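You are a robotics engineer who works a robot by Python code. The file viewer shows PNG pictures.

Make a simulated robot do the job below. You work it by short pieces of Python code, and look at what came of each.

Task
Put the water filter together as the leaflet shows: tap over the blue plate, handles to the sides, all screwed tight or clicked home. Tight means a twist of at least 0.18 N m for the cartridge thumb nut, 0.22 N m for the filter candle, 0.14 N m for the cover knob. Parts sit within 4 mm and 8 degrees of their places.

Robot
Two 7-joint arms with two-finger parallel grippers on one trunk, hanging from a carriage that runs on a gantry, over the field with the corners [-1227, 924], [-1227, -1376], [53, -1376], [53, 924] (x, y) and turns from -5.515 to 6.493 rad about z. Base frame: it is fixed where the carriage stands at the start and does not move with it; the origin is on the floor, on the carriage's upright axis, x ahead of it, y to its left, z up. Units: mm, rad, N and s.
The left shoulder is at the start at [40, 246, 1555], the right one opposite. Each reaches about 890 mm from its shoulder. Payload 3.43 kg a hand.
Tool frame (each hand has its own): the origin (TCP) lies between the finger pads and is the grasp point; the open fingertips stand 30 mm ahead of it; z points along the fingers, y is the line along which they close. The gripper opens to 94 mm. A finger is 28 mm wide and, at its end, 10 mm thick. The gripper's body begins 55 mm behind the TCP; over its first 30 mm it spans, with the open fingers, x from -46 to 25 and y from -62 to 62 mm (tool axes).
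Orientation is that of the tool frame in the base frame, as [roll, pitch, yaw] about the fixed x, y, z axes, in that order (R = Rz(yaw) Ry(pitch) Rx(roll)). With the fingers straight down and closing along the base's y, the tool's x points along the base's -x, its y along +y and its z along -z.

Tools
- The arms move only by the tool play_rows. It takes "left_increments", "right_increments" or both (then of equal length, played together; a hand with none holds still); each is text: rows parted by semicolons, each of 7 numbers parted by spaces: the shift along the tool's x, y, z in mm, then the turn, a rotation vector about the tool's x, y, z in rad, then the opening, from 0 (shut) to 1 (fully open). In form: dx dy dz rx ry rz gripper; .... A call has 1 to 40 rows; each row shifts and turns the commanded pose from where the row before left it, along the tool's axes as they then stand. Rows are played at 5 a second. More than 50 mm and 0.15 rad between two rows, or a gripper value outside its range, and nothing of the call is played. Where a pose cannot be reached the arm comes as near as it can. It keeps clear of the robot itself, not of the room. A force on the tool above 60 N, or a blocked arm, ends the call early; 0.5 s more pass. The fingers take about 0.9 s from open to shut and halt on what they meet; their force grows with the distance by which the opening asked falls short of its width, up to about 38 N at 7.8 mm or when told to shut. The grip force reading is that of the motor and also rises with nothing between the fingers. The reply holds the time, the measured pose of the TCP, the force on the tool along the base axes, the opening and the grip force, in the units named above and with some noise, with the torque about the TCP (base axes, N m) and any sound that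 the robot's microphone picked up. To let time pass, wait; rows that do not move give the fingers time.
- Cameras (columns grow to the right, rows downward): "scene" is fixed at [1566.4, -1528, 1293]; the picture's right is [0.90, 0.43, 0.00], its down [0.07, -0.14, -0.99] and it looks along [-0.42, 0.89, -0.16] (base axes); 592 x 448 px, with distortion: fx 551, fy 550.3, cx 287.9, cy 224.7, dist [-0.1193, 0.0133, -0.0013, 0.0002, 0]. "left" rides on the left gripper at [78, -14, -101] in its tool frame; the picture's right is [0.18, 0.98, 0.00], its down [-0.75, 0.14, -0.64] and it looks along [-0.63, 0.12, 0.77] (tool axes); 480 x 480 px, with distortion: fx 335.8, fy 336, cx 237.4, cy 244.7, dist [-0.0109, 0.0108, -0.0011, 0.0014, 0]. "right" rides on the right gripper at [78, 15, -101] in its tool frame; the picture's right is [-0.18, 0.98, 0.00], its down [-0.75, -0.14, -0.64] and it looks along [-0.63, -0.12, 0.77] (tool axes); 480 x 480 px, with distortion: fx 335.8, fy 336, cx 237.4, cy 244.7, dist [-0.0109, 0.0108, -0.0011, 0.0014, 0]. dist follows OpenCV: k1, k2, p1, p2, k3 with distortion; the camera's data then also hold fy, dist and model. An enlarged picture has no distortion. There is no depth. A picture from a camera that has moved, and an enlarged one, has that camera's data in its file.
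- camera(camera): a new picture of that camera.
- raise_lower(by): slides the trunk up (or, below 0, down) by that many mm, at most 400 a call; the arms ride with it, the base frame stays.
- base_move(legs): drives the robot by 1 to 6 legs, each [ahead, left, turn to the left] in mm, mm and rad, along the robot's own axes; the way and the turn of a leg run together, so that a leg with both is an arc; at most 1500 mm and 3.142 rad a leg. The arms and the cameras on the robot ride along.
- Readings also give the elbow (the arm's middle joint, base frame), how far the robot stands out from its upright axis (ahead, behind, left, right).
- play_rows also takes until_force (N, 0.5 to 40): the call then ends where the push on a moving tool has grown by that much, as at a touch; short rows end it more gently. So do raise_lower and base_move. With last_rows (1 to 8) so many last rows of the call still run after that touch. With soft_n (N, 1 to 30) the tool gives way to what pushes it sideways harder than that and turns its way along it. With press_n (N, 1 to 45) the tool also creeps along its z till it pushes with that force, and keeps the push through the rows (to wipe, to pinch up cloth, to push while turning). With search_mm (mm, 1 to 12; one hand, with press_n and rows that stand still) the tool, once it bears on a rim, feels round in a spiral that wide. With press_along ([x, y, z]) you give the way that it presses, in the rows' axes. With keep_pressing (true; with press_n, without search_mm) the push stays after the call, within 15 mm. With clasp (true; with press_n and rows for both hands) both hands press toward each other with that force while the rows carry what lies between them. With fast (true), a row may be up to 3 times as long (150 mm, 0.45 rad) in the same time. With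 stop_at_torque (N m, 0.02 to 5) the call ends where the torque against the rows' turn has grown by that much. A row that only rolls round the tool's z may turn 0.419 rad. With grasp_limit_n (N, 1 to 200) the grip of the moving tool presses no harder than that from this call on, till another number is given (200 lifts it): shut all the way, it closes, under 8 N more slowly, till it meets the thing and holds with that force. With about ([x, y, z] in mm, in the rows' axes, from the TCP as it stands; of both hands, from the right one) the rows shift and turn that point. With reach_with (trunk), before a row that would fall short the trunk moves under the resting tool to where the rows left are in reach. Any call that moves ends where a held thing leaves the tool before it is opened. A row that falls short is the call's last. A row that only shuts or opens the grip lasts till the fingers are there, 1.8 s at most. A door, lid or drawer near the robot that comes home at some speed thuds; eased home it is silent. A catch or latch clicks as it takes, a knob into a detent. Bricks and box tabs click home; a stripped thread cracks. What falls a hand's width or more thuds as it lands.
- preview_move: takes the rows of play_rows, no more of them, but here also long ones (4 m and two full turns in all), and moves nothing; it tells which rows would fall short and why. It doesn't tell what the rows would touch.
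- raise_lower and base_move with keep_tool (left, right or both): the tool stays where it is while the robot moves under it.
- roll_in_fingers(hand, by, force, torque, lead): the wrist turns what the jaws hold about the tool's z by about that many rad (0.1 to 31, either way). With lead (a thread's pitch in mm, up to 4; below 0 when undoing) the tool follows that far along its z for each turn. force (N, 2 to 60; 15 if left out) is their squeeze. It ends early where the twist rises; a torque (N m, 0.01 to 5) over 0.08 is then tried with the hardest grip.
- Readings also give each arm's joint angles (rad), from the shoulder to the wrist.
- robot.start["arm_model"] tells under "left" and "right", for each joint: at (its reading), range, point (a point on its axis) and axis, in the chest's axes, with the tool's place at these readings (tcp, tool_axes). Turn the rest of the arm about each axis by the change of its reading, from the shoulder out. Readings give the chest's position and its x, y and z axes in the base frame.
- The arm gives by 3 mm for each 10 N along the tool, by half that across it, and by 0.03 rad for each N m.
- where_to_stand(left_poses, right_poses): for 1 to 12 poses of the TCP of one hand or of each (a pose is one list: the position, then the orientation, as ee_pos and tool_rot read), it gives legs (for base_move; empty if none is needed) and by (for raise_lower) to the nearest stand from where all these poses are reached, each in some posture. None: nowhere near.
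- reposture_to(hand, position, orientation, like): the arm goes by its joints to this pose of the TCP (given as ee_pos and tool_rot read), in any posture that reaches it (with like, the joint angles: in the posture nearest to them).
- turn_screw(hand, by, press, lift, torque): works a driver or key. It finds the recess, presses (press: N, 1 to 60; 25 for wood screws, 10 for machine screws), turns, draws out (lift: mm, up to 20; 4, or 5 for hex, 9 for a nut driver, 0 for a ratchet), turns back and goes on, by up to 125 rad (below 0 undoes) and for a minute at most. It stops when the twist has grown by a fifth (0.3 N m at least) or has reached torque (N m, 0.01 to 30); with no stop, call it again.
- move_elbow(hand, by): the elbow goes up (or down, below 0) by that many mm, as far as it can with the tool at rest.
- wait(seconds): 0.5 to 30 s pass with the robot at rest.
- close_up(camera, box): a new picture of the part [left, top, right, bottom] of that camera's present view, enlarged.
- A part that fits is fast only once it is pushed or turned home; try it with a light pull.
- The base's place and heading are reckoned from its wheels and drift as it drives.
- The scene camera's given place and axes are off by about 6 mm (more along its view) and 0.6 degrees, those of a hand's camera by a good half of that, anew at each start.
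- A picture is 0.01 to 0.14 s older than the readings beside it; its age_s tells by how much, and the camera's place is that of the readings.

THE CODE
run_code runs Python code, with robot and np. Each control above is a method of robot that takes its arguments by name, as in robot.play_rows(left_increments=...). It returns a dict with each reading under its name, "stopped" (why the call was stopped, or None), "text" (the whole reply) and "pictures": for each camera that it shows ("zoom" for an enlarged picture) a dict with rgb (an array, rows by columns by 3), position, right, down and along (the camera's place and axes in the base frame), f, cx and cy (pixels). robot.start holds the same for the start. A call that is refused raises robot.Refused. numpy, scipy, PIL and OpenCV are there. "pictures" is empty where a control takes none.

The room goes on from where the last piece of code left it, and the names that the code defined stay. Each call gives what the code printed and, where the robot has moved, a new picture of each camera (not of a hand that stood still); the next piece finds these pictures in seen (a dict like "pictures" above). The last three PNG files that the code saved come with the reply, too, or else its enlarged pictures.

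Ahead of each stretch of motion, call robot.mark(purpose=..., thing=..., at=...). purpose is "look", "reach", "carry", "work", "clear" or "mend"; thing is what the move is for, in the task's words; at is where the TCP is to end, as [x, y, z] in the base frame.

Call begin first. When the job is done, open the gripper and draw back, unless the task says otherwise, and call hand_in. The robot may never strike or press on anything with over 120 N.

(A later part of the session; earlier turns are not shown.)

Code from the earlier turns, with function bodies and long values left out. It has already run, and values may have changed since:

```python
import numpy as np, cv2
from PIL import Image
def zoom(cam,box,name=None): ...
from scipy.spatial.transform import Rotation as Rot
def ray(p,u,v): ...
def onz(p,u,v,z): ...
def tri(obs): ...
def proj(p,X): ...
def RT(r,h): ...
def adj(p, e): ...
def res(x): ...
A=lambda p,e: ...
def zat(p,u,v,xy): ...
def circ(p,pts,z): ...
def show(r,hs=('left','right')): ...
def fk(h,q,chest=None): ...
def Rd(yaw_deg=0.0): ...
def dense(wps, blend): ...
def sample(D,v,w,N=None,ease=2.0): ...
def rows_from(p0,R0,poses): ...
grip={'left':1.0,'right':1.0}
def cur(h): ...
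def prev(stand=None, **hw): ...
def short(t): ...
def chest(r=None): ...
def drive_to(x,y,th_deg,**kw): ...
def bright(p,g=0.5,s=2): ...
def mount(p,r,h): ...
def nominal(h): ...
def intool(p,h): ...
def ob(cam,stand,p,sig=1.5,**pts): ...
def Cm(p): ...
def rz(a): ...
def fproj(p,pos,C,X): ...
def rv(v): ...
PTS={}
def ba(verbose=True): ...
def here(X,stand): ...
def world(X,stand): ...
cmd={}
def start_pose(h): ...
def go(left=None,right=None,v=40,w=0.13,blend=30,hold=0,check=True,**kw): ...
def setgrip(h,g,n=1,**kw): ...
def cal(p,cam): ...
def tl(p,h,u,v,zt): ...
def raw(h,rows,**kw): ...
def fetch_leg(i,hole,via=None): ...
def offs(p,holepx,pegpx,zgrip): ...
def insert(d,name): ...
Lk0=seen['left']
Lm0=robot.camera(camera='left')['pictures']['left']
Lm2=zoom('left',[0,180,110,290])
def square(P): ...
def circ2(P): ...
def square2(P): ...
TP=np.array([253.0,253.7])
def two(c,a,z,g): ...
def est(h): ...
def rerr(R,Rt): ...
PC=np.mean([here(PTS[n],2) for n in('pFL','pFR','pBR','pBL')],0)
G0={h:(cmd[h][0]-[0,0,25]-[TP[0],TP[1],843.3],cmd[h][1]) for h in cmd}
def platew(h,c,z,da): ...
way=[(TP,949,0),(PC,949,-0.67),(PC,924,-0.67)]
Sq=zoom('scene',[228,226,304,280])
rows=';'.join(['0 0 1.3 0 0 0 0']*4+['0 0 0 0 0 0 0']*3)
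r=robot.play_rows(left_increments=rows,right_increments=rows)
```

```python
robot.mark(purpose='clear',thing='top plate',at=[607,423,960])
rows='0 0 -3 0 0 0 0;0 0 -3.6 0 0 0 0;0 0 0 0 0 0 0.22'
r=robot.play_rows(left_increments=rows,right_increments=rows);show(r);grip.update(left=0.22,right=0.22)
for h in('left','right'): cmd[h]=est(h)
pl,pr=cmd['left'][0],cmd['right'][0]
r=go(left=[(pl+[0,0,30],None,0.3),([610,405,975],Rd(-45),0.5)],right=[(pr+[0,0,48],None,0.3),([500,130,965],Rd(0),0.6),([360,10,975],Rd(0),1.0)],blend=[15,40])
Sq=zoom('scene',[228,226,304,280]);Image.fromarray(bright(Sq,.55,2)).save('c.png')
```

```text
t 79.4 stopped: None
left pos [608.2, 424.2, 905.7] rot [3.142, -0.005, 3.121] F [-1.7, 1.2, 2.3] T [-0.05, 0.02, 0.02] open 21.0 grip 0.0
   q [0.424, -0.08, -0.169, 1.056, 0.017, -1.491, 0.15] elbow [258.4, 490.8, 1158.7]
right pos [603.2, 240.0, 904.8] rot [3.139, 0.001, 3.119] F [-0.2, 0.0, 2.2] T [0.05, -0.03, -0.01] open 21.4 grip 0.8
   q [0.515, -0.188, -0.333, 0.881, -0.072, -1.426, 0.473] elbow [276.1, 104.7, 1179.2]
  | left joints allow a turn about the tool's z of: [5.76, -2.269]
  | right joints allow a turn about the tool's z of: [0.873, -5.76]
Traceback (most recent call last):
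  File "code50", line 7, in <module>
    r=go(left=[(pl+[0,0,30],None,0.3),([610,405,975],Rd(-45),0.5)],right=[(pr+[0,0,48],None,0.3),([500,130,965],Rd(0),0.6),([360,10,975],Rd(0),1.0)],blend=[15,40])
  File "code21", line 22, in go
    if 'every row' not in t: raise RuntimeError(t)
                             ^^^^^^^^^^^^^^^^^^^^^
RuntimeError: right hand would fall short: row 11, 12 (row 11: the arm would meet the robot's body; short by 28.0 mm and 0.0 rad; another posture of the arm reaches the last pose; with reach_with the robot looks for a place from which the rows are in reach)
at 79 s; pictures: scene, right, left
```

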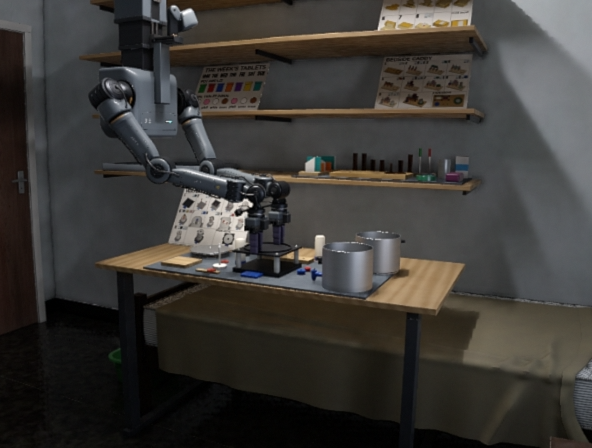

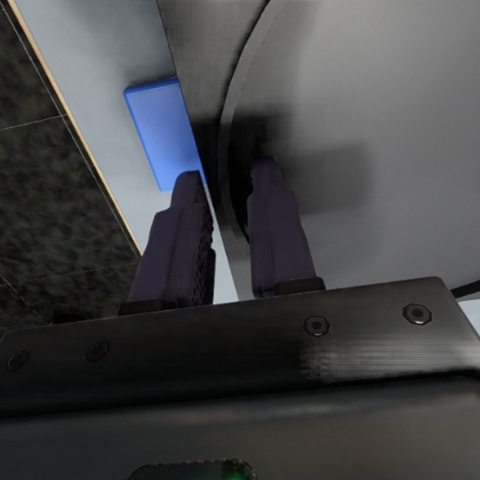

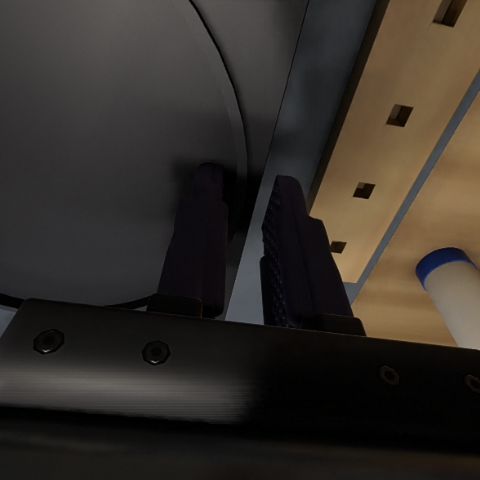

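```python
r=go(left=[(pl+[0,0,30],None,0.3),([620,400,965],Rd(-45),0.5)],right=[(pr+[0,0,44],None,0.3),([500,130,950],Rd(0),0.6),([360,10,950],Rd(0),1.0)],blend=[15,40])
Sq=zoom('scene',[228,226,304,280]);Image.fromarray(bright(Sq,.55,2)).save('c.png')
Lp0=robot.camera(camera='left')['pictures']['left']
print(onz(cal(Lm2,'l'),0,287,788.5),circ2([onz(cal(Lm2,'l'),u,v,788.8) for u,v in((0,287),(60,260),(205,252),(300,271),(420,320))]))
for th in(-65,-55):
    S_=np.array([50,277,1451 if th==-65 else 1410,np.radians(th)])
    print(th,short(prev(S_,left=[([620,400,925],Rd(-45)),([800,260,975],Rd(-80)),([877,237,975],Rd(-90)),([877,237,915],Rd(-90))])))
```

```text
rows 12
t 82.2 stopped: None
left pos [618.7, 397.9, 963.1] rot [3.14, -0.003, 2.355] F [0.3, 0.8, -0.2] T [-0.01, 0.02, -0.03] open 46.1 grip 0.2
   q [0.471, -0.096, -0.147, 1.145, -0.333, -1.63, -0.279] elbow [267.3, 486.0, 1166.9]
right pos [359.8, 10.3, 949.3] rot [3.139, 0.0, 3.141] F [0.7, 0.6, 0.1] T [-0.01, 0.01, -0.04] open 91.9 grip 0.1
   q [-0.349, -0.108, 0.178, 2.065, -0.284, -1.707, 0.077] elbow [4.8, 60.5, 1122.3]
  | left joints allow a turn about the tool's z of: [5.061, -3.84]
  | right joints allow a turn about the tool's z of: [3.665, -1.047]
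[897.5 179.4 788.5] (array([963.2, 237.8]), np.float64(88.13545596099918), np.float64(0.2658834190660855))
-65 every row is in reach
-55 every row is in reach
at 82 s; pictures: scene, right, left, c.png
```

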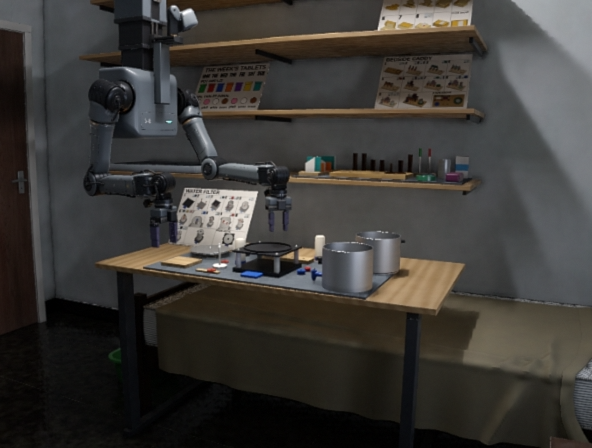

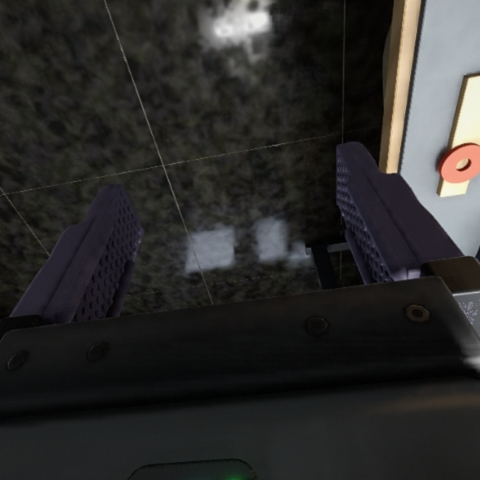

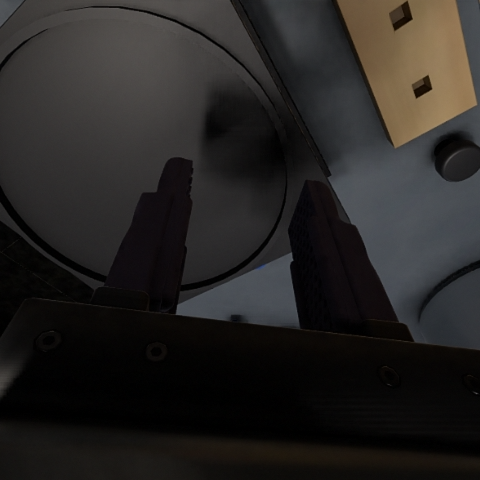

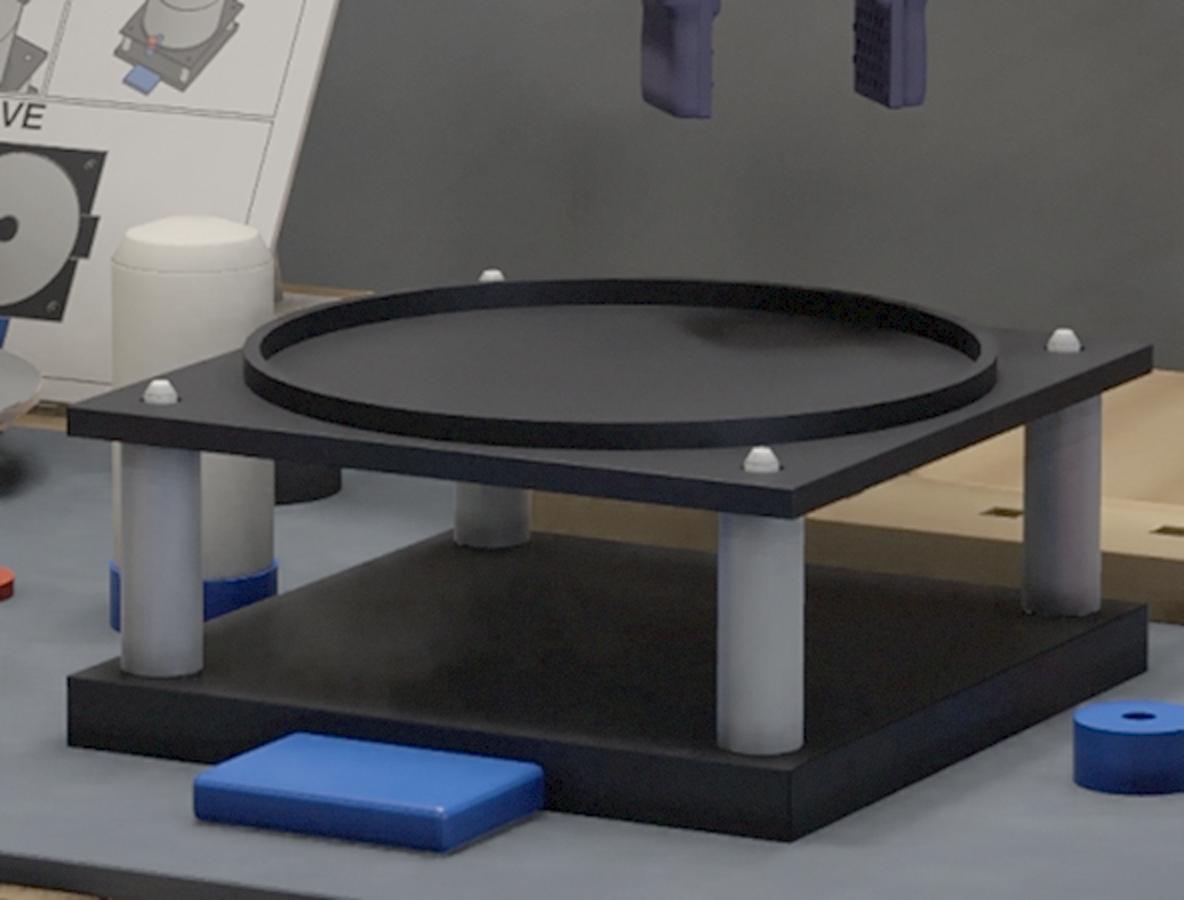

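```python
C0=[605,331]
def seqs(y):
    return {'cap':[([605,243,1070],Rd(y)),([755,376,1070],Rd(y)),([755,376,822],Rd(y)),([755,376,960],Rd(y)),([605,190,960],Rd(y))],
     'rod':[([500,220,1000],Rd(y)),([423,272,950],Rd(y)),([423,272,890],Rd(y)),([440,272,1130],Rd(y)),(C0+[1130],Rd(y)),(C0+[980],Rd(y))],
     'pink':[(C0+[1070],Rd(y)),([450,560,1050],Rd(y)),([388,652,900],Rd(y)),([388,652,822],Rd(y)),([450,560,1070],Rd(y)),(C0+[1070],Rd(y))],
     'black':[(C0+[1070],Rd(y)),([430,500,1050],Rd(y)),([396,521,822],Rd(y)),([430,500,1070],Rd(y)),(C0+[1070],Rd(y))],
     'yel':[(C0+[1070],Rd(y)),([515,635,1000],Rd(y)),([515,635,822],Rd(y)),([520,560,1070],Rd(y)),(C0+[1070],Rd(y))],
     'nut':[(C0+[1070],Rd(y)),([751,323,1070],Rd(y)),([751,323,822],Rd(y)),([751,323,1070],Rd(y)),(C0+[1070],Rd(y))]}
for th,z in((-60,1525),):
    S_=np.array([50,277,z,np.radians(th)])
    for y in(-90,90,-60):
        for k,s_ in seqs(y).items(): print(th,z,y,k,short(prev(S_,left=[([620,400,1040],Rd(-30))]+s_)))
```

```text
-60 1525 -90 cap every row is in reach
-60 1525 -90 rod every row is in reach
-60 1525 -90 pink every row is in reach
-60 1525 -90 black every row is in reach
-60 1525 -90 yel every row is in reach
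-60 1525 -90 nut every row is in reach
-60 1525 90 cap left hand would fall short: row 2, 3, 4, 5, 6 (row 2: joint 7 at its end (1 is at the shoulder); short by 103.0 mm and 1.361 rad
-60 1525 90 rod left hand would fall short: row 2, 3, 4, 5, 6, 7 (row 2: joint 7 at its end (1 is at the shoulder); short by 149.0 mm and 1.414 ra
-60 1525 90 pink left hand would fall short: row 2, 3, 4, 5, 6, 7 (row 2: joint 3, 7 at its end (1 is at the shoulder); short by 41.0 mm and 1.117 
-60 1525 90 black left hand would fall short: row 2, 3, 4, 5, 6 (row 2: joint 3, 7 at its end (1 is at the shoulder); short by 41.0 mm and 1.117 rad
-60 1525 90 yel left hand would fall short: row 2, 3, 4, 5, 6 (row 2: joint 3, 7 at its end (1 is at the shoulder); short by 41.0 mm and 1.117 rad
-60 1525 90 nut left hand would fall short: row 2, 3, 4, 5, 6 (row 2: joint 3, 7 at its end (1 is at the shoulder); short by 41.0 mm and 1.117 rad
-60 1525 -60 cap every row is in reach
-60 1525 -60 rod every row is in reach
-60 1525 -60 pink every row is in reach
-60 1525 -60 black every row is in reach
-60 1525 -60 yel every row is in reach
-60 1525 -60 nut every row is in reach
at 82 s; pictures: scene
```

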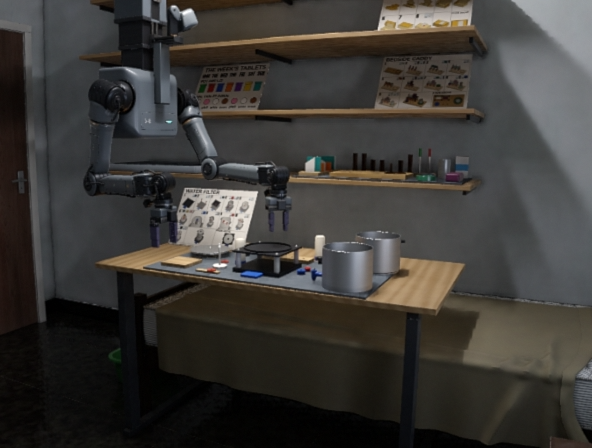

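```python
robot.mark(purpose='reach',thing='lower pot',at=[877,238,975])
r=robot.base_move(legs=[[0,0,float(np.radians(-62))]],keep_tool='left');show(r);print(r['robot x, y, heading'],r['chest position'])
STAND=3;cmd.clear();cmd['left']=est('left');print(cmd['left'][0],rerr(cmd['left'][1],Rd(-45)))
Lq0=robot.camera(camera='left')['pictures']['left']
Lq1=zoom('left',[300,0,480,200],'a.png')
Image.fromarray(np.hstack([bright(Lp0,.5,1),bright(Lq0,.5,1)])).save('b.png')
```

```text
t 91.6 stopped: None
left pos [622.2, 379.9, 962.6] rot [-3.14, -0.003, 2.323] F [-0.6, -1.0, -0.1] T [0.02, -0.01, -0.03] open 46.1 grip 0.0
   q [0.009, -0.171, 1.311, 1.93, -0.262, -1.778, -0.759] elbow [267.5, 329.2, 1115.6]
right pos [-51.8, -118.5, 949.6] rot [3.14, 0.001, 2.028] F [0.1, -0.7, -0.5] T [-0.01, 0.01, -0.01] open 91.9 grip 0.0
   q [-0.347, -0.106, 0.176, 2.061, -0.284, -1.705, 0.079] elbow [-163.3, 222.2, 1122.9]
[50.2, 277.3, -1.114] [49.0, 276.5, 1451.9]
[622.8 380.  963.4] [0.001, 0.0023, -0.0331]
at 92 s; pictures: scene, right, left, a.png, b.png
```

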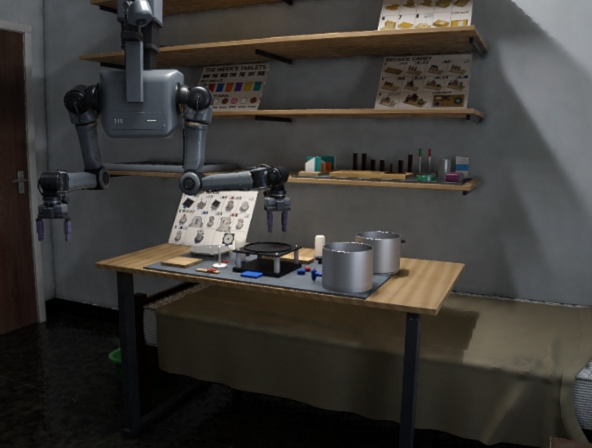

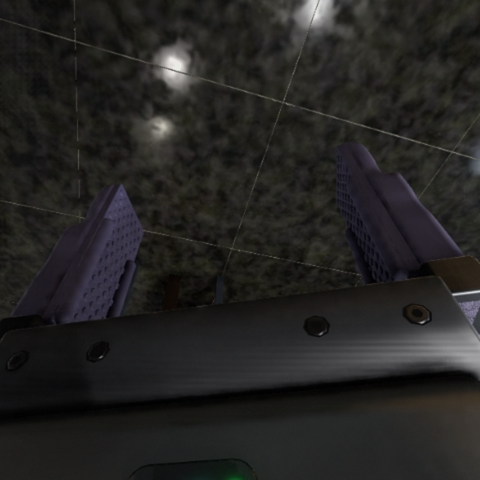

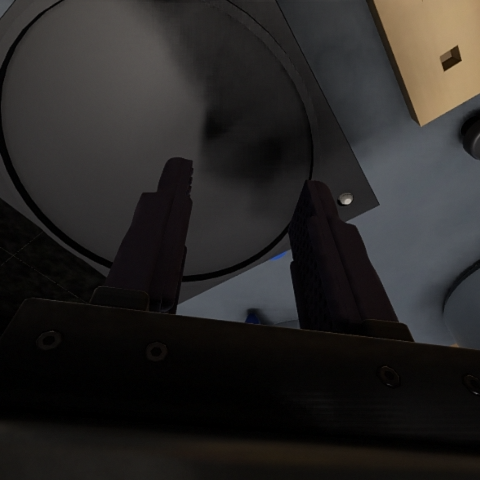

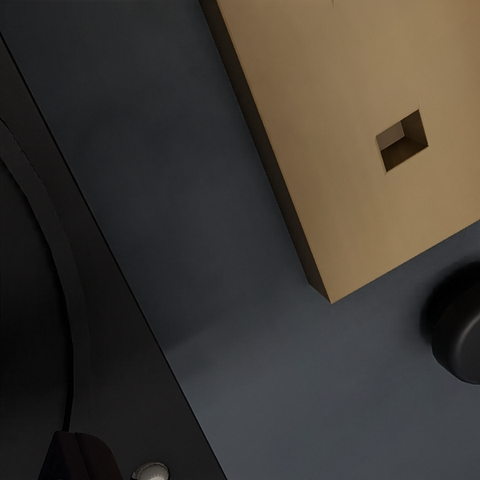

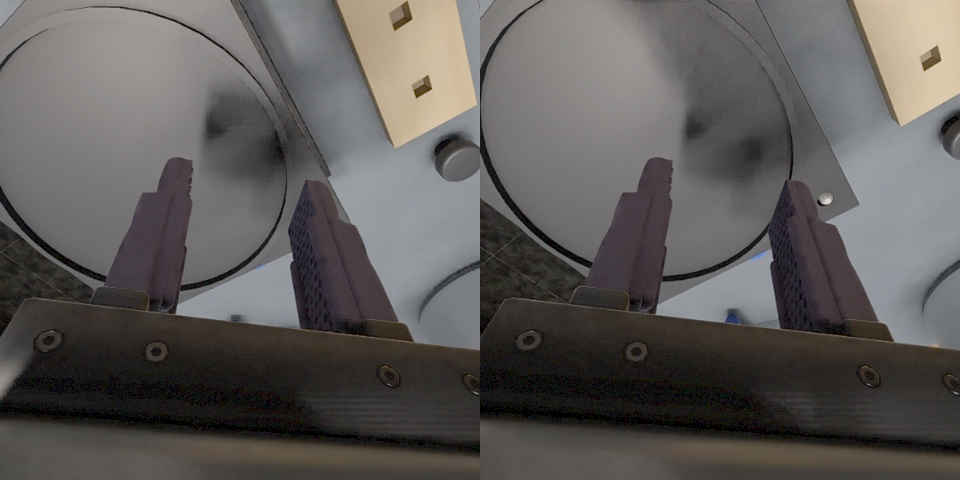

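```python
Lq2=zoom('left',[270,130,400,260]);Lq3=zoom('left',[0,60,240,300])
Image.fromarray(np.hstack([bright(Lq2,.45,1),bright(Lq3,.45,1)])).save('a.png')
r=go(left=[([760,290,980],Rd(-75),0.7),([876.5,238,975],Rd(-90),0.5)],blend=60)
Lr0=robot.camera(camera='left')['pictures']['left']
Image.fromarray(bright(Lr0,.6,2)).save('b.png')
Image.fromarray(bright(zoom('scene',[295,215,385,300]),.7,1)).save('c.png')
```

```text
rows 10
t 94.6 stopped: None
left pos [877.8, 236.8, 973.9] rot [-3.137, 0.001, 1.572] F [0.0, -0.3, 0.4] T [-0.02, 0.0, 0.0] open 52.3 grip 0.1
   q [0.447, 0.583, 0.822, 0.792, -0.386, -1.51, -1.033] elbow [535.2, 319.3, 1216.4]
  | left joints allow a turn about the tool's z of: [2.793, -5.411]
at 95 s; pictures: scene, left, a.png, b.png, c.png
```

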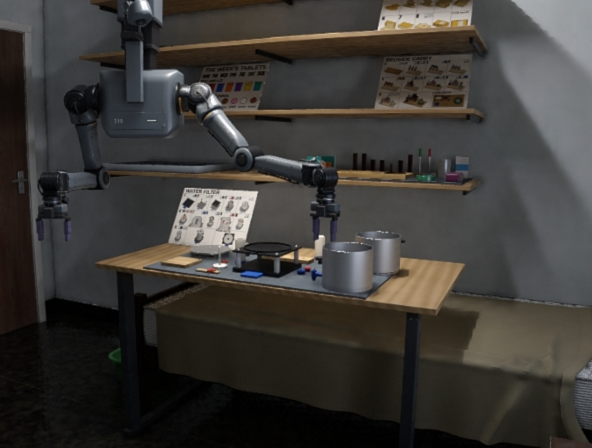

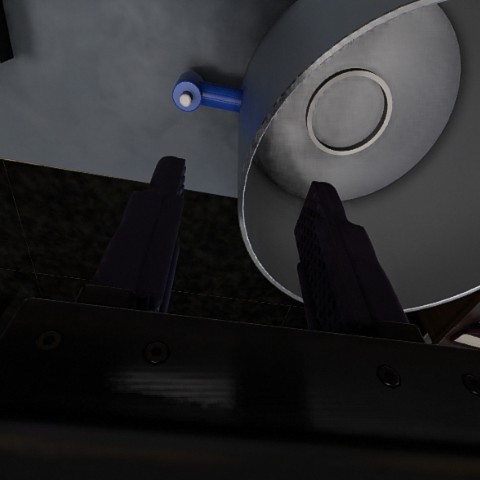

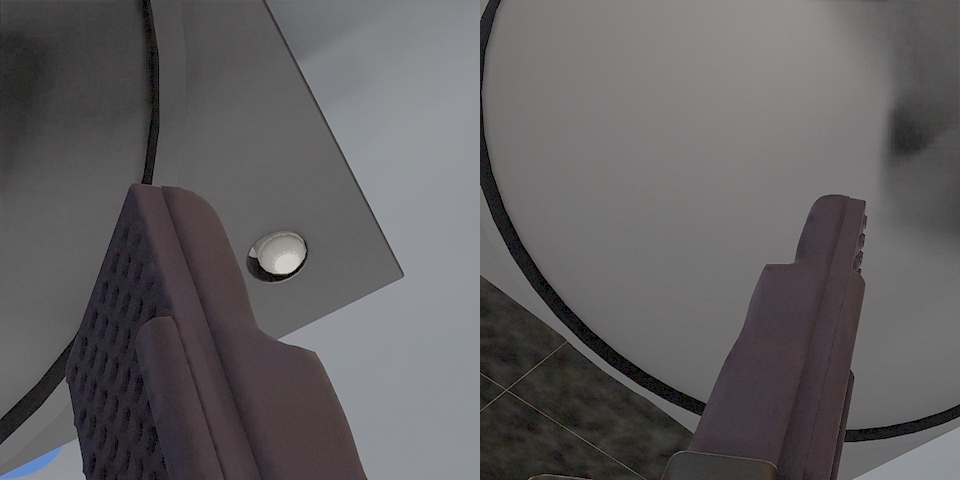

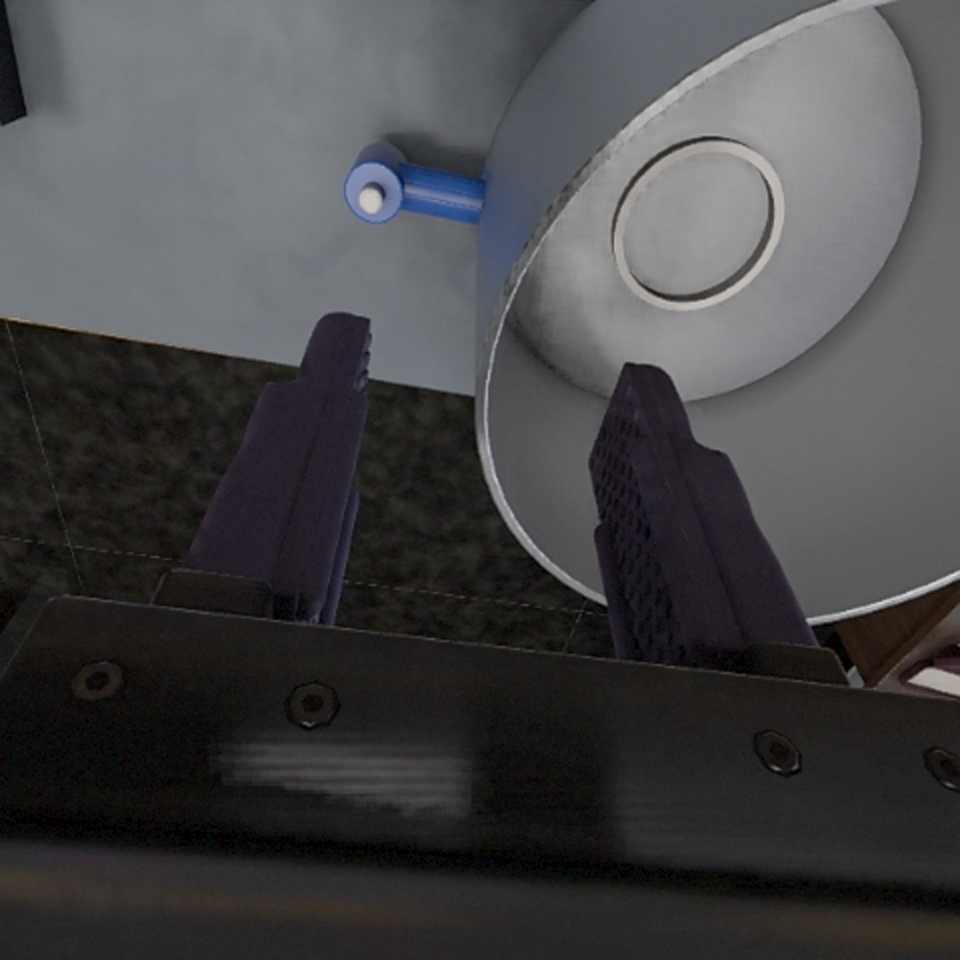

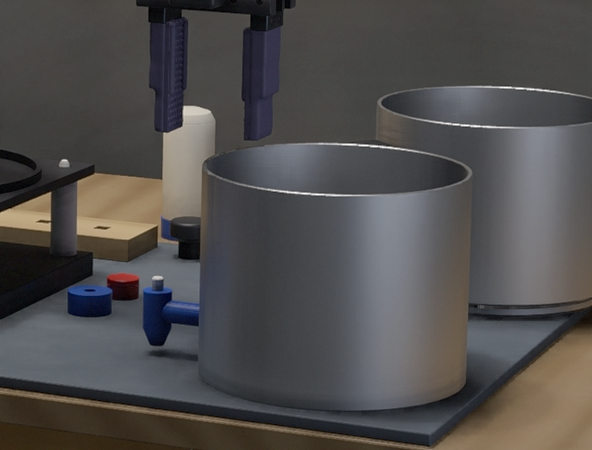

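```python
lr=cal(Lr0,'l');h2=lambda pts:[((u+.5)/2-.5,(v+.5)/2-.5) for u,v in pts]
rim=h2([(484,400),(485,460),(520,535),(600,598),(830,618),(950,578),(500,320),(545,225),(620,135),(720,62),(830,10)])
for z in(924,926,928,930): print(z,circ2([onz(lr,u,v,z) for u,v in rim]))
inner=h2([(617,235),(780,210),(712,145),(686,305),(640,180),(757,268),(765,165),(632,283)])
for z in(795,797,799,801): print(z,circ2([onz(lr,u,v,z) for u,v in inner]))
print('floor',circ2([onz(lr,u,v,792) for u,v in h2([(510,320),(580,385),(720,396),(840,325),(908,200),(920,110),(885,20)])]))
print('tap',onz(lr,185,99.5,840.7),here(PTS['tap'],2))
lq2,lq3=cal(Lq2,'l'),cal(Lq3,'l')
print('peg',onz(lq2,284,263,878.6),here(PTS['pBR'],2),'hole',onz(lq2,277,257,874.5),'corner',onz(lq2,404,276,874.5))
P=[onz(lq2,u,v,874.5) for u,v in((147,160),(150,60),(0,418),(60,352))]+[onz(lq3,u,v,874.5) for u,v in((4,90),(28,205),(120,337),(222,402),(380,429),(470,405))]
print('ring foot',circ2(P))
```

```text
924 (array([965.1, 236.1]), np.float64(88.4805706570024), np.float64(0.6563727060824647))
926 (array([963.7, 237.2]), np.float64(87.27360263689198), np.float64(0.6474190922089065))
928 (array([962.2, 238.3]), np.float64(86.06663461677644), np.float64(0.6384654783296781))
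930 (array([960.8, 239.3]), np.float64(84.85966659665267), np.float64(0.6295118644428044))
795 (array([963.6, 237.3]), np.float64(32.02491263830758), np.float64(0.4387858630789978))
797 (array([962.8, 237.8]), np.float64(31.792524953902657), np.float64(0.4356018284896699))
799 (array([962.1, 238.4]), np.float64(31.560137269445214), np.float64(0.43241779385012435))
801 (array([961.3, 238.9]), np.float64(31.327749585017933), np.float64(0.4292337592369897))
floor (array([963.4, 237.3]), np.float64(84.37857090369161), np.float64(1.8184910971880583))
tap [837.2 239.5 840.7] [837.3 239.4 840.7]
peg [693.2 412.1 878.6] [690.1 412.4 878.6] hole [694.3 411.3 874.5] corner [711.4 427.9 874.5]
ring foot (array([608.9, 329.6]), np.float64(90.34963874097426), np.float64(1.247056080774641))
at 95 s; pictures: none, as the robot has not moved
```

```python
print('Lp0 st2',onz(cal(Lp0,'l'),422,86.5,806.5),onz(cal(Lp0,'l'),401,16,806.5),onz(cal(Lp0,'l'),395.5,148,806.5))
print('Lq1 st3',onz(cal(Lq1,'l'),402,141,806.5),onz(cal(Lq1,'l'),332,303,806.5))
print('Lm0 st2',onz(cal(Lm0,'l'),368.5,109.5,806.5),onz(cal(Lm0,'l'),400,35,806.5),onz(cal(Lm0,'l'),317,146,806.5))
print('Lk0 st1',onz(cal(Lk0,'l'),405.5,165.5,806.5),onz(cal(Lk0,'l'),457,73,806.5),onz(cal(Lk0,'l'),335,208,806.5))
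print('ring Lp0',circ2([onz(cal(Lp0,'l'),u,v,874.5) for u,v in((8,205),(50,252),(100,277),(200,284),(250,258),(282,205),(285,160),(265,110))]))
print('base FR corner from Lr0',onz(lr,(24.5)/2,115/2,788.8),onz(lr,1,62,806.5),here(PTS['c2FR'],2))
print(Lq0['position'],Lq1['position'],Lq2['position'])
Lr1=zoom('left',[0,0,120,180],'a.png')
Image.fromarray(bright(Lp0,.5,2)).save('b.png')
```

```text
Lp0 st2 [680.1 510.4 806.5] [630.4 510.9 806.5] [714.8 480.5 806.5]
Lq1 st3 [682.5 511.  806.5] [717.4 480.9 806.5]
Lm0 st2 [679.3 510.  806.5] [629.4 509.7 806.5] [714.7 480.8 806.5]
Lk0 st1 [678.6 510.1 806.5] [628.6 510.5 806.5] [714.1 480.3 806.5]
ring Lp0 (array([607.4, 327.7]), np.float64(91.70878176979254), np.float64(1.4245944506285895))
base FR corner from Lr0 [701.6 228.6 788.8] [703.  229.4 806.5] [703.1 229.8 806.6]
[ 559.7  427.1 1065.3] [ 559.7  427.1 1065.3] [ 559.7  427.1 1065.3]
at 95 s; pictures: a.png, b.png
```

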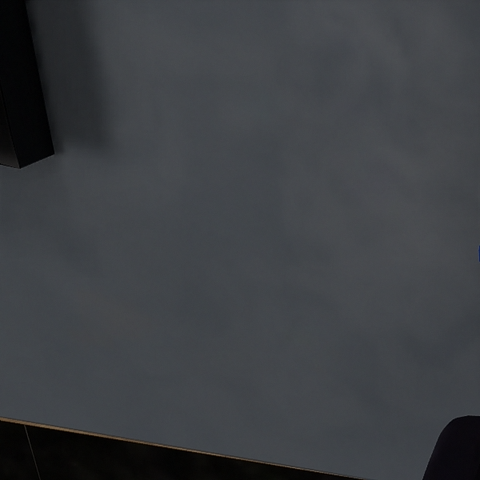

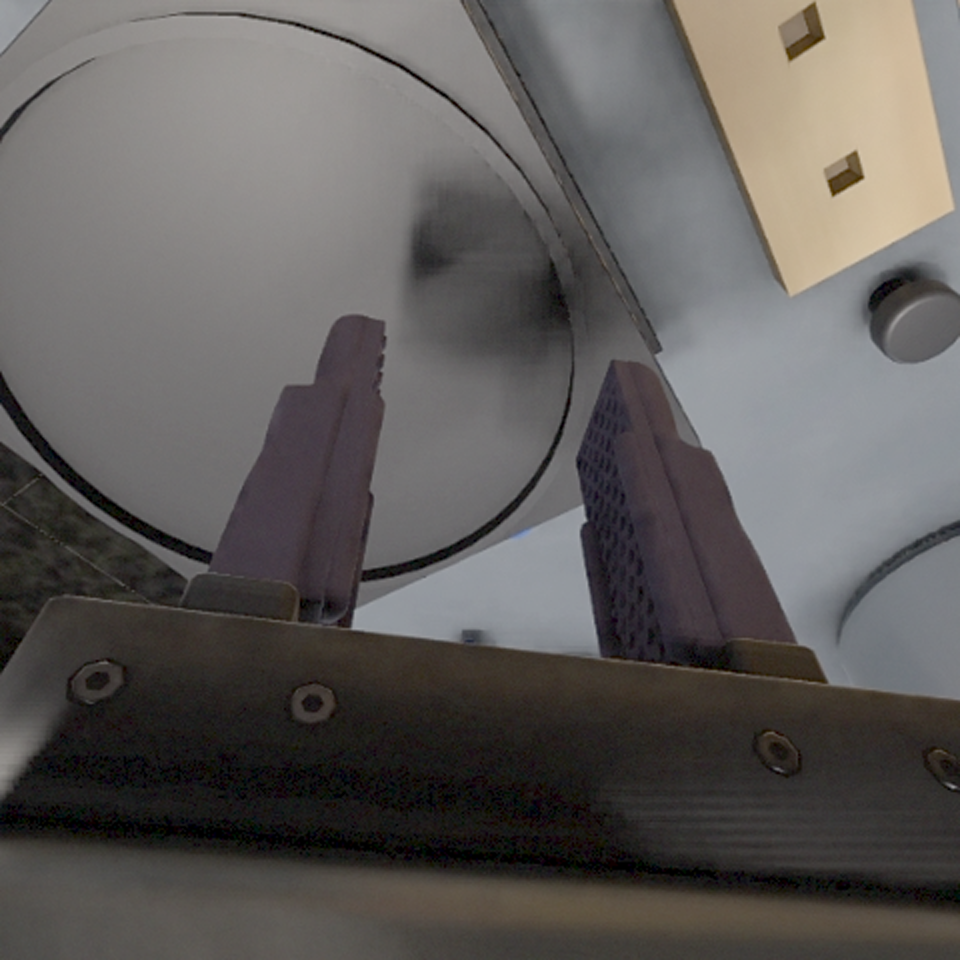

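```python
POT=np.array([963.2,237.6]);a_pot=-0.86
gp=POT+87*np.array([-np.cos(np.radians(a_pot)),-np.sin(np.radians(a_pot))])
robot.mark(purpose='reach',thing='lower pot',at=[gp[0],gp[1],910])
r=go(left=[([gp[0]-0.8,gp[1]+0.6,910],Rd(-90+a_pot),0.3)],v=22)
Ls0=robot.camera(camera='left')['pictures']['left']
r=setgrip('left',0)
Ls1=robot.camera(camera='left')['pictures']['left'];EP=est('left');print(EP[0],rerr(EP[1],Rd(-90+a_pot)))
Image.fromarray(np.hstack([bright(Ls0,.6,1),bright(Ls1,.6,1)])).save('a.png')
print(r['chest position'])
```

```text
rows 5
t 96.3 stopped: None
left pos [875.0, 239.2, 909.2] rot [3.141, -0.003, 1.554] F [-0.3, 1.4, 0.3] T [-0.02, 0.0, -0.02] open 33.2 grip 0.0
   q [0.511, 0.653, 0.695, 0.459, -0.29, -1.246, -1.105] elbow [554.1, 316.0, 1240.1]
  | left joints allow a turn about the tool's z of: [2.094, -4.887]
t 96.9 stopped: None
left pos [875.1, 239.1, 909.2] rot [-3.141, -0.003, 1.556] F [0.7, -0.2, -0.6] T [0.1, 0.05, 0.04] open 6.1 grip 37.6
   q [0.511, 0.653, 0.693, 0.457, -0.29, -1.246, -1.105] elbow [554.1, 316.0, 1240.1]
  | left joints allow a turn about the tool's z of: [2.094, -4.887]
[875.2 238.9 909. ] [0.0033, 0.0001, 0.0016]
[49.1, 276.5, 1451.9]
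at 97 s; pictures: scene, left, a.png
```

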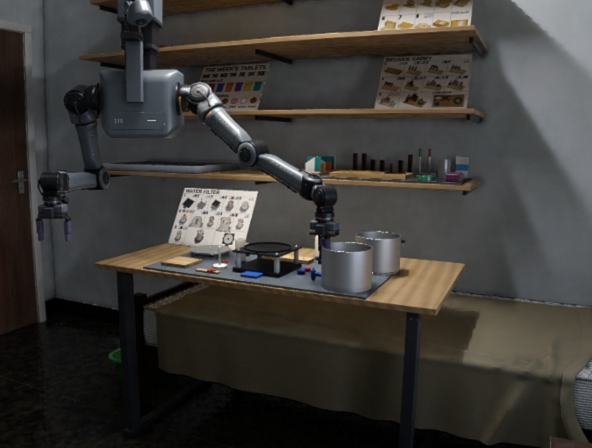

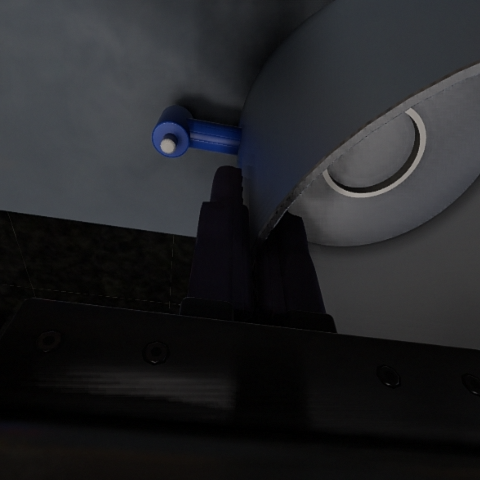

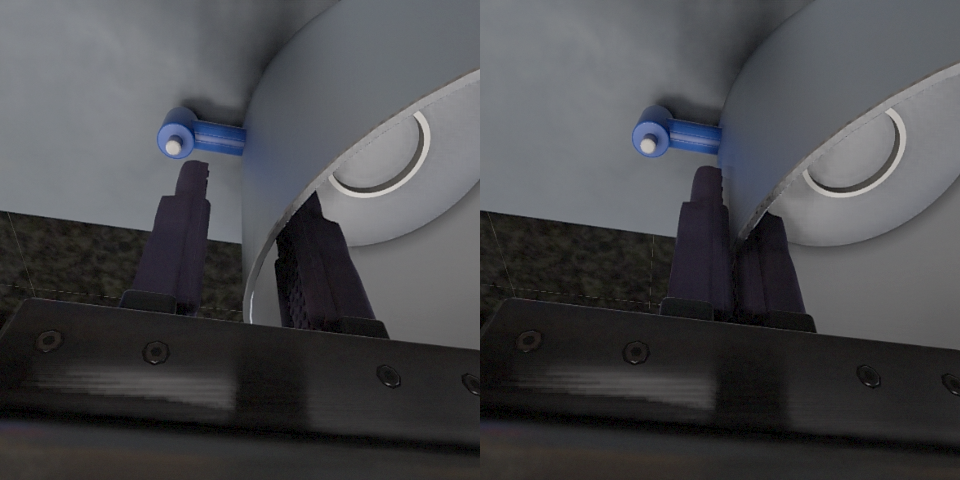

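```python
robot.mark(purpose='carry',thing='lower pot',at=[605,243,1012])
r=robot.raise_lower(by=76);show(r,('left',));print(r['chest position'])
cmd['left']=(cmd['left'][0]+[0,0,76],cmd['left'][1])
Lt0=robot.camera(camera='left')['pictures']['left']
Image.fromarray(np.hstack([bright(Ls1,.6,1),bright(Lt0,.6,1)])).save('a.png')
St=zoom('scene',[295,205,385,295]);Image.fromarray(bright(St,.7,1)).save('c.png')
e=est('left');print(e[0],rerr(e[1],Rd(-90+a_pot)))
```

```text
t 98.4 stopped: None
left pos [872.1, 239.4, 984.0] rot [-3.133, -0.001, 1.556] F [0.0, -0.3, -4.3] T [0.03, 0.33, 0.04] open 6.1 grip 37.8
   q [0.517, 0.656, 0.696, 0.443, -0.286, -1.246, -1.114] elbow [554.3, 315.4, 1318.6]
[49.7, 276.9, 1529.5]
[872.  239.3 983.8] [0.0011, 0.008, 0.0001]
at 98 s; pictures: scene, right, left, a.png, c.png
```

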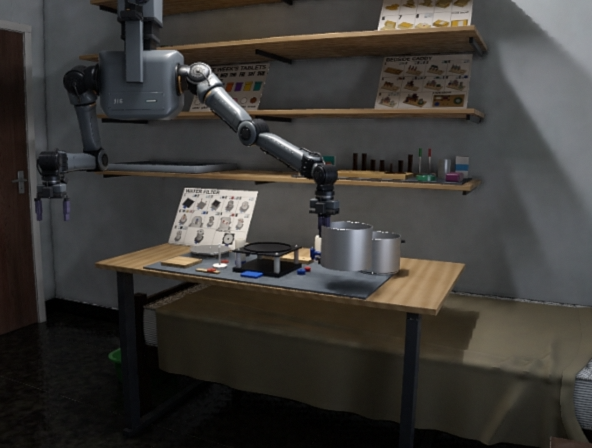

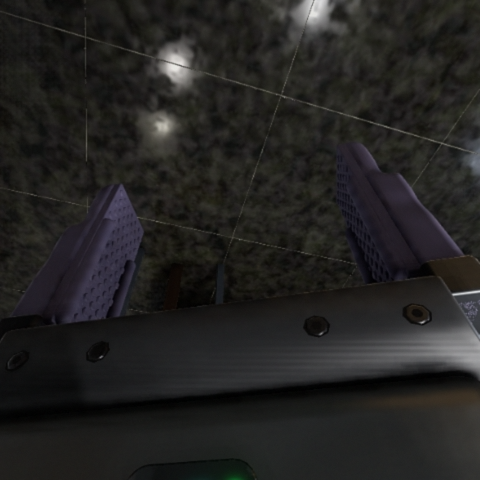

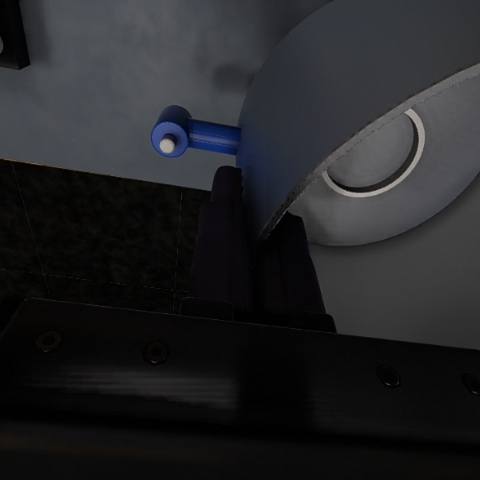

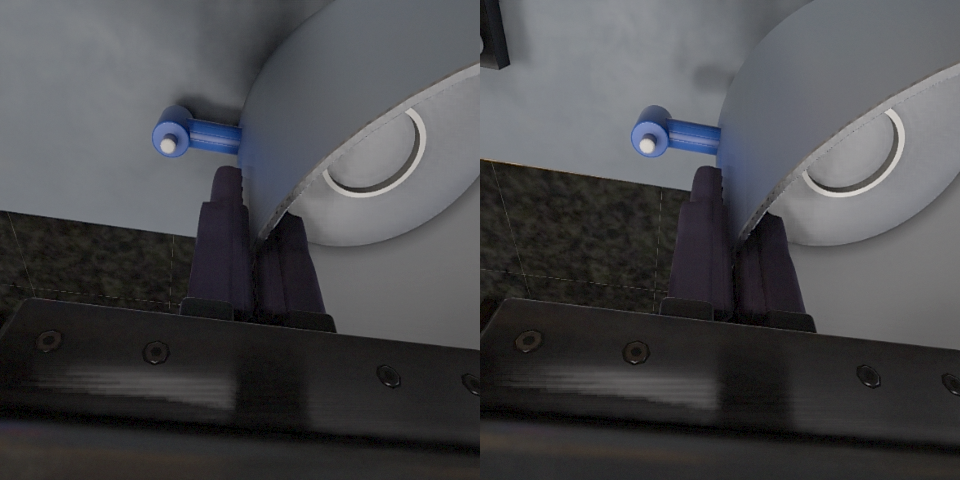

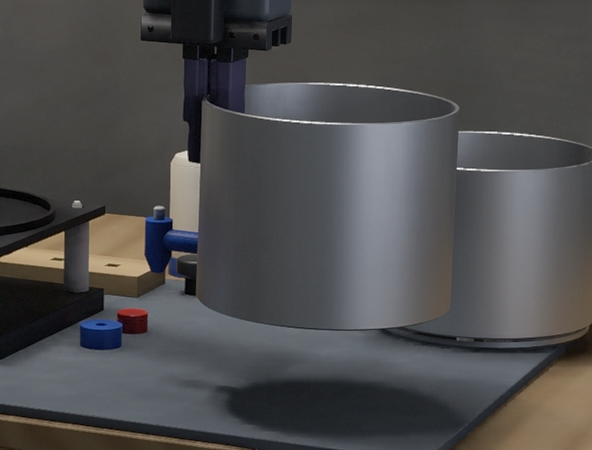

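```python
Lt1=zoom('left',[300,80,440,220]);Image.fromarray(bright(Lt1,.6,2)).save('a.png')
print('tap',tl(Lt0,'left',167,145.5,68.3),tl(Ls1,'left',168,146,68.3),tl(Ls0,'left',173.5,147,68.3))
inn=[(325,173),(340,190),(365,195),(395,183),(415,162),(423,135),(412,112)]
print(circ2([tl(Lt0,'left',u,v,113) for u,v in inn]))
print(EP[1].T@(np.r_[POT,788.8]-EP[0]))
```

```text
tap [  0.1 -40.1  68.3] [ -0.1 -39.5  68.3] [ -0.1 -36.7  68.3]
(array([-1.3, 87.5]), np.float64(32.09857883645238), np.float64(0.5005503680305807))
[ -0.6  88.  120.1]
at 98 s; pictures: a.png
```

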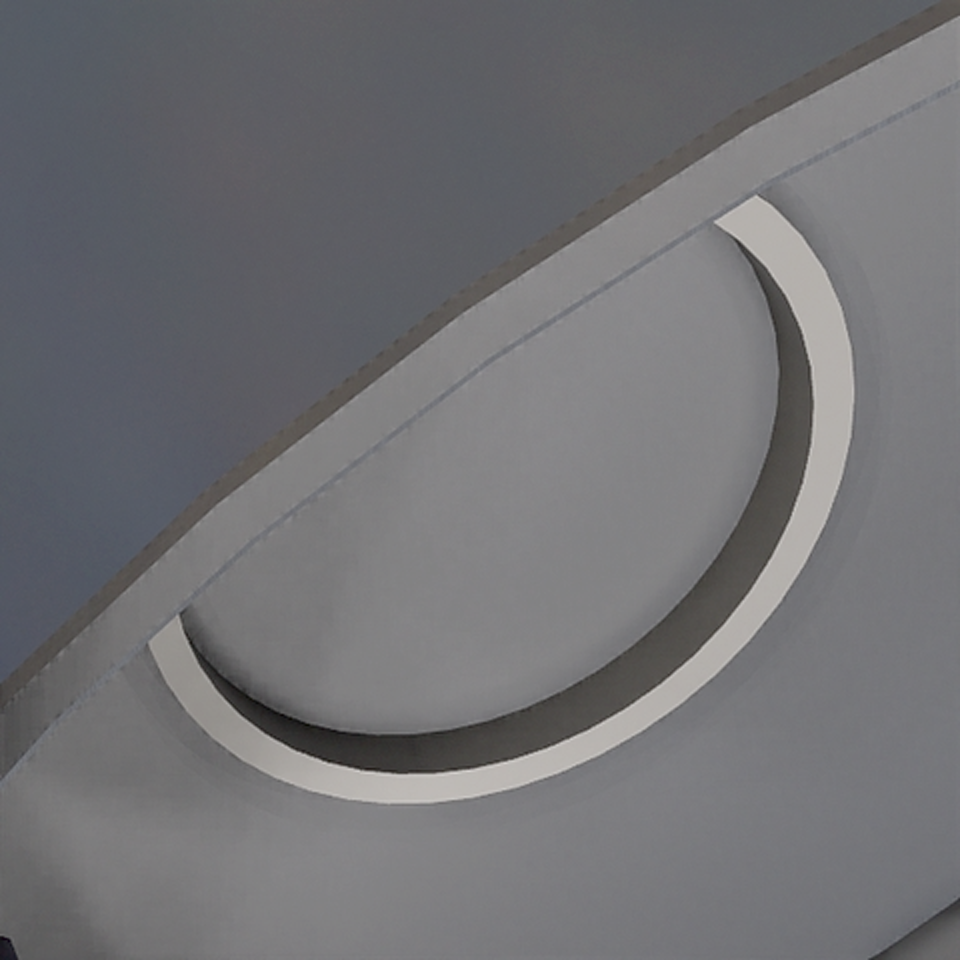

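```python
RC=np.array([606.3,330.6]);PIN=np.array([-0.7,86.2,120.2])
cmd['left']=est('left');p0,R0_=cmd['left']
def potpose(c,zb,yaw,tilt=0.003):
    R=Rd(yaw)@Rot.from_rotvec([-tilt,0,0]).as_matrix();return (np.array([c[0],c[1],zb])-R@PIN,R,0)
print(rerr(potpose(RC,890,-1.22)[1],Rd(-1.22)))
W=[potpose([935,243],908,-85),potpose([770,287],912,-42),potpose(RC,912,-1.22),potpose(RC,888,-1.22)]
r=go(left=W,v=30,w=0.12,blend=[25,40,14],hold=2)
e=est('left');print(e[0]-W[-1][0],rerr(e[1],W[-1][1]),e[0]+e[1]@PIN)
Su=zoom('scene',[232,200,312,270]);Image.fromarray(bright(Su,.55,2)).save('c.png')
Lu0=robot.camera(camera='left')['pictures']['left'];Image.fromarray(bright(Lu0,.5,2)).save('b.png')
```

```text
[0.003, -0.0001, -0.0]
rows 19
t 102.3 stopped: None
left pos [607.7, 246.0, 1007.0] rot [3.139, 0.008, 3.123] F [0.4, 0.6, -4.2] T [-0.35, 0.03, 0.0] open 6.1 grip 37.6
   q [-0.15, -0.091, 0.707, 1.847, 0.243, -1.672, 0.143] elbow [267.6, 370.2, 1187.8]
  | left joints allow a turn about the tool's z of: [4.189, -3.665]
[ 3.9  1.  -1.2] [-0.0012, -0.0077, 0.0013] [611.  331.5 886.7]
at 102 s; pictures: scene, left, c.png, b.png
```

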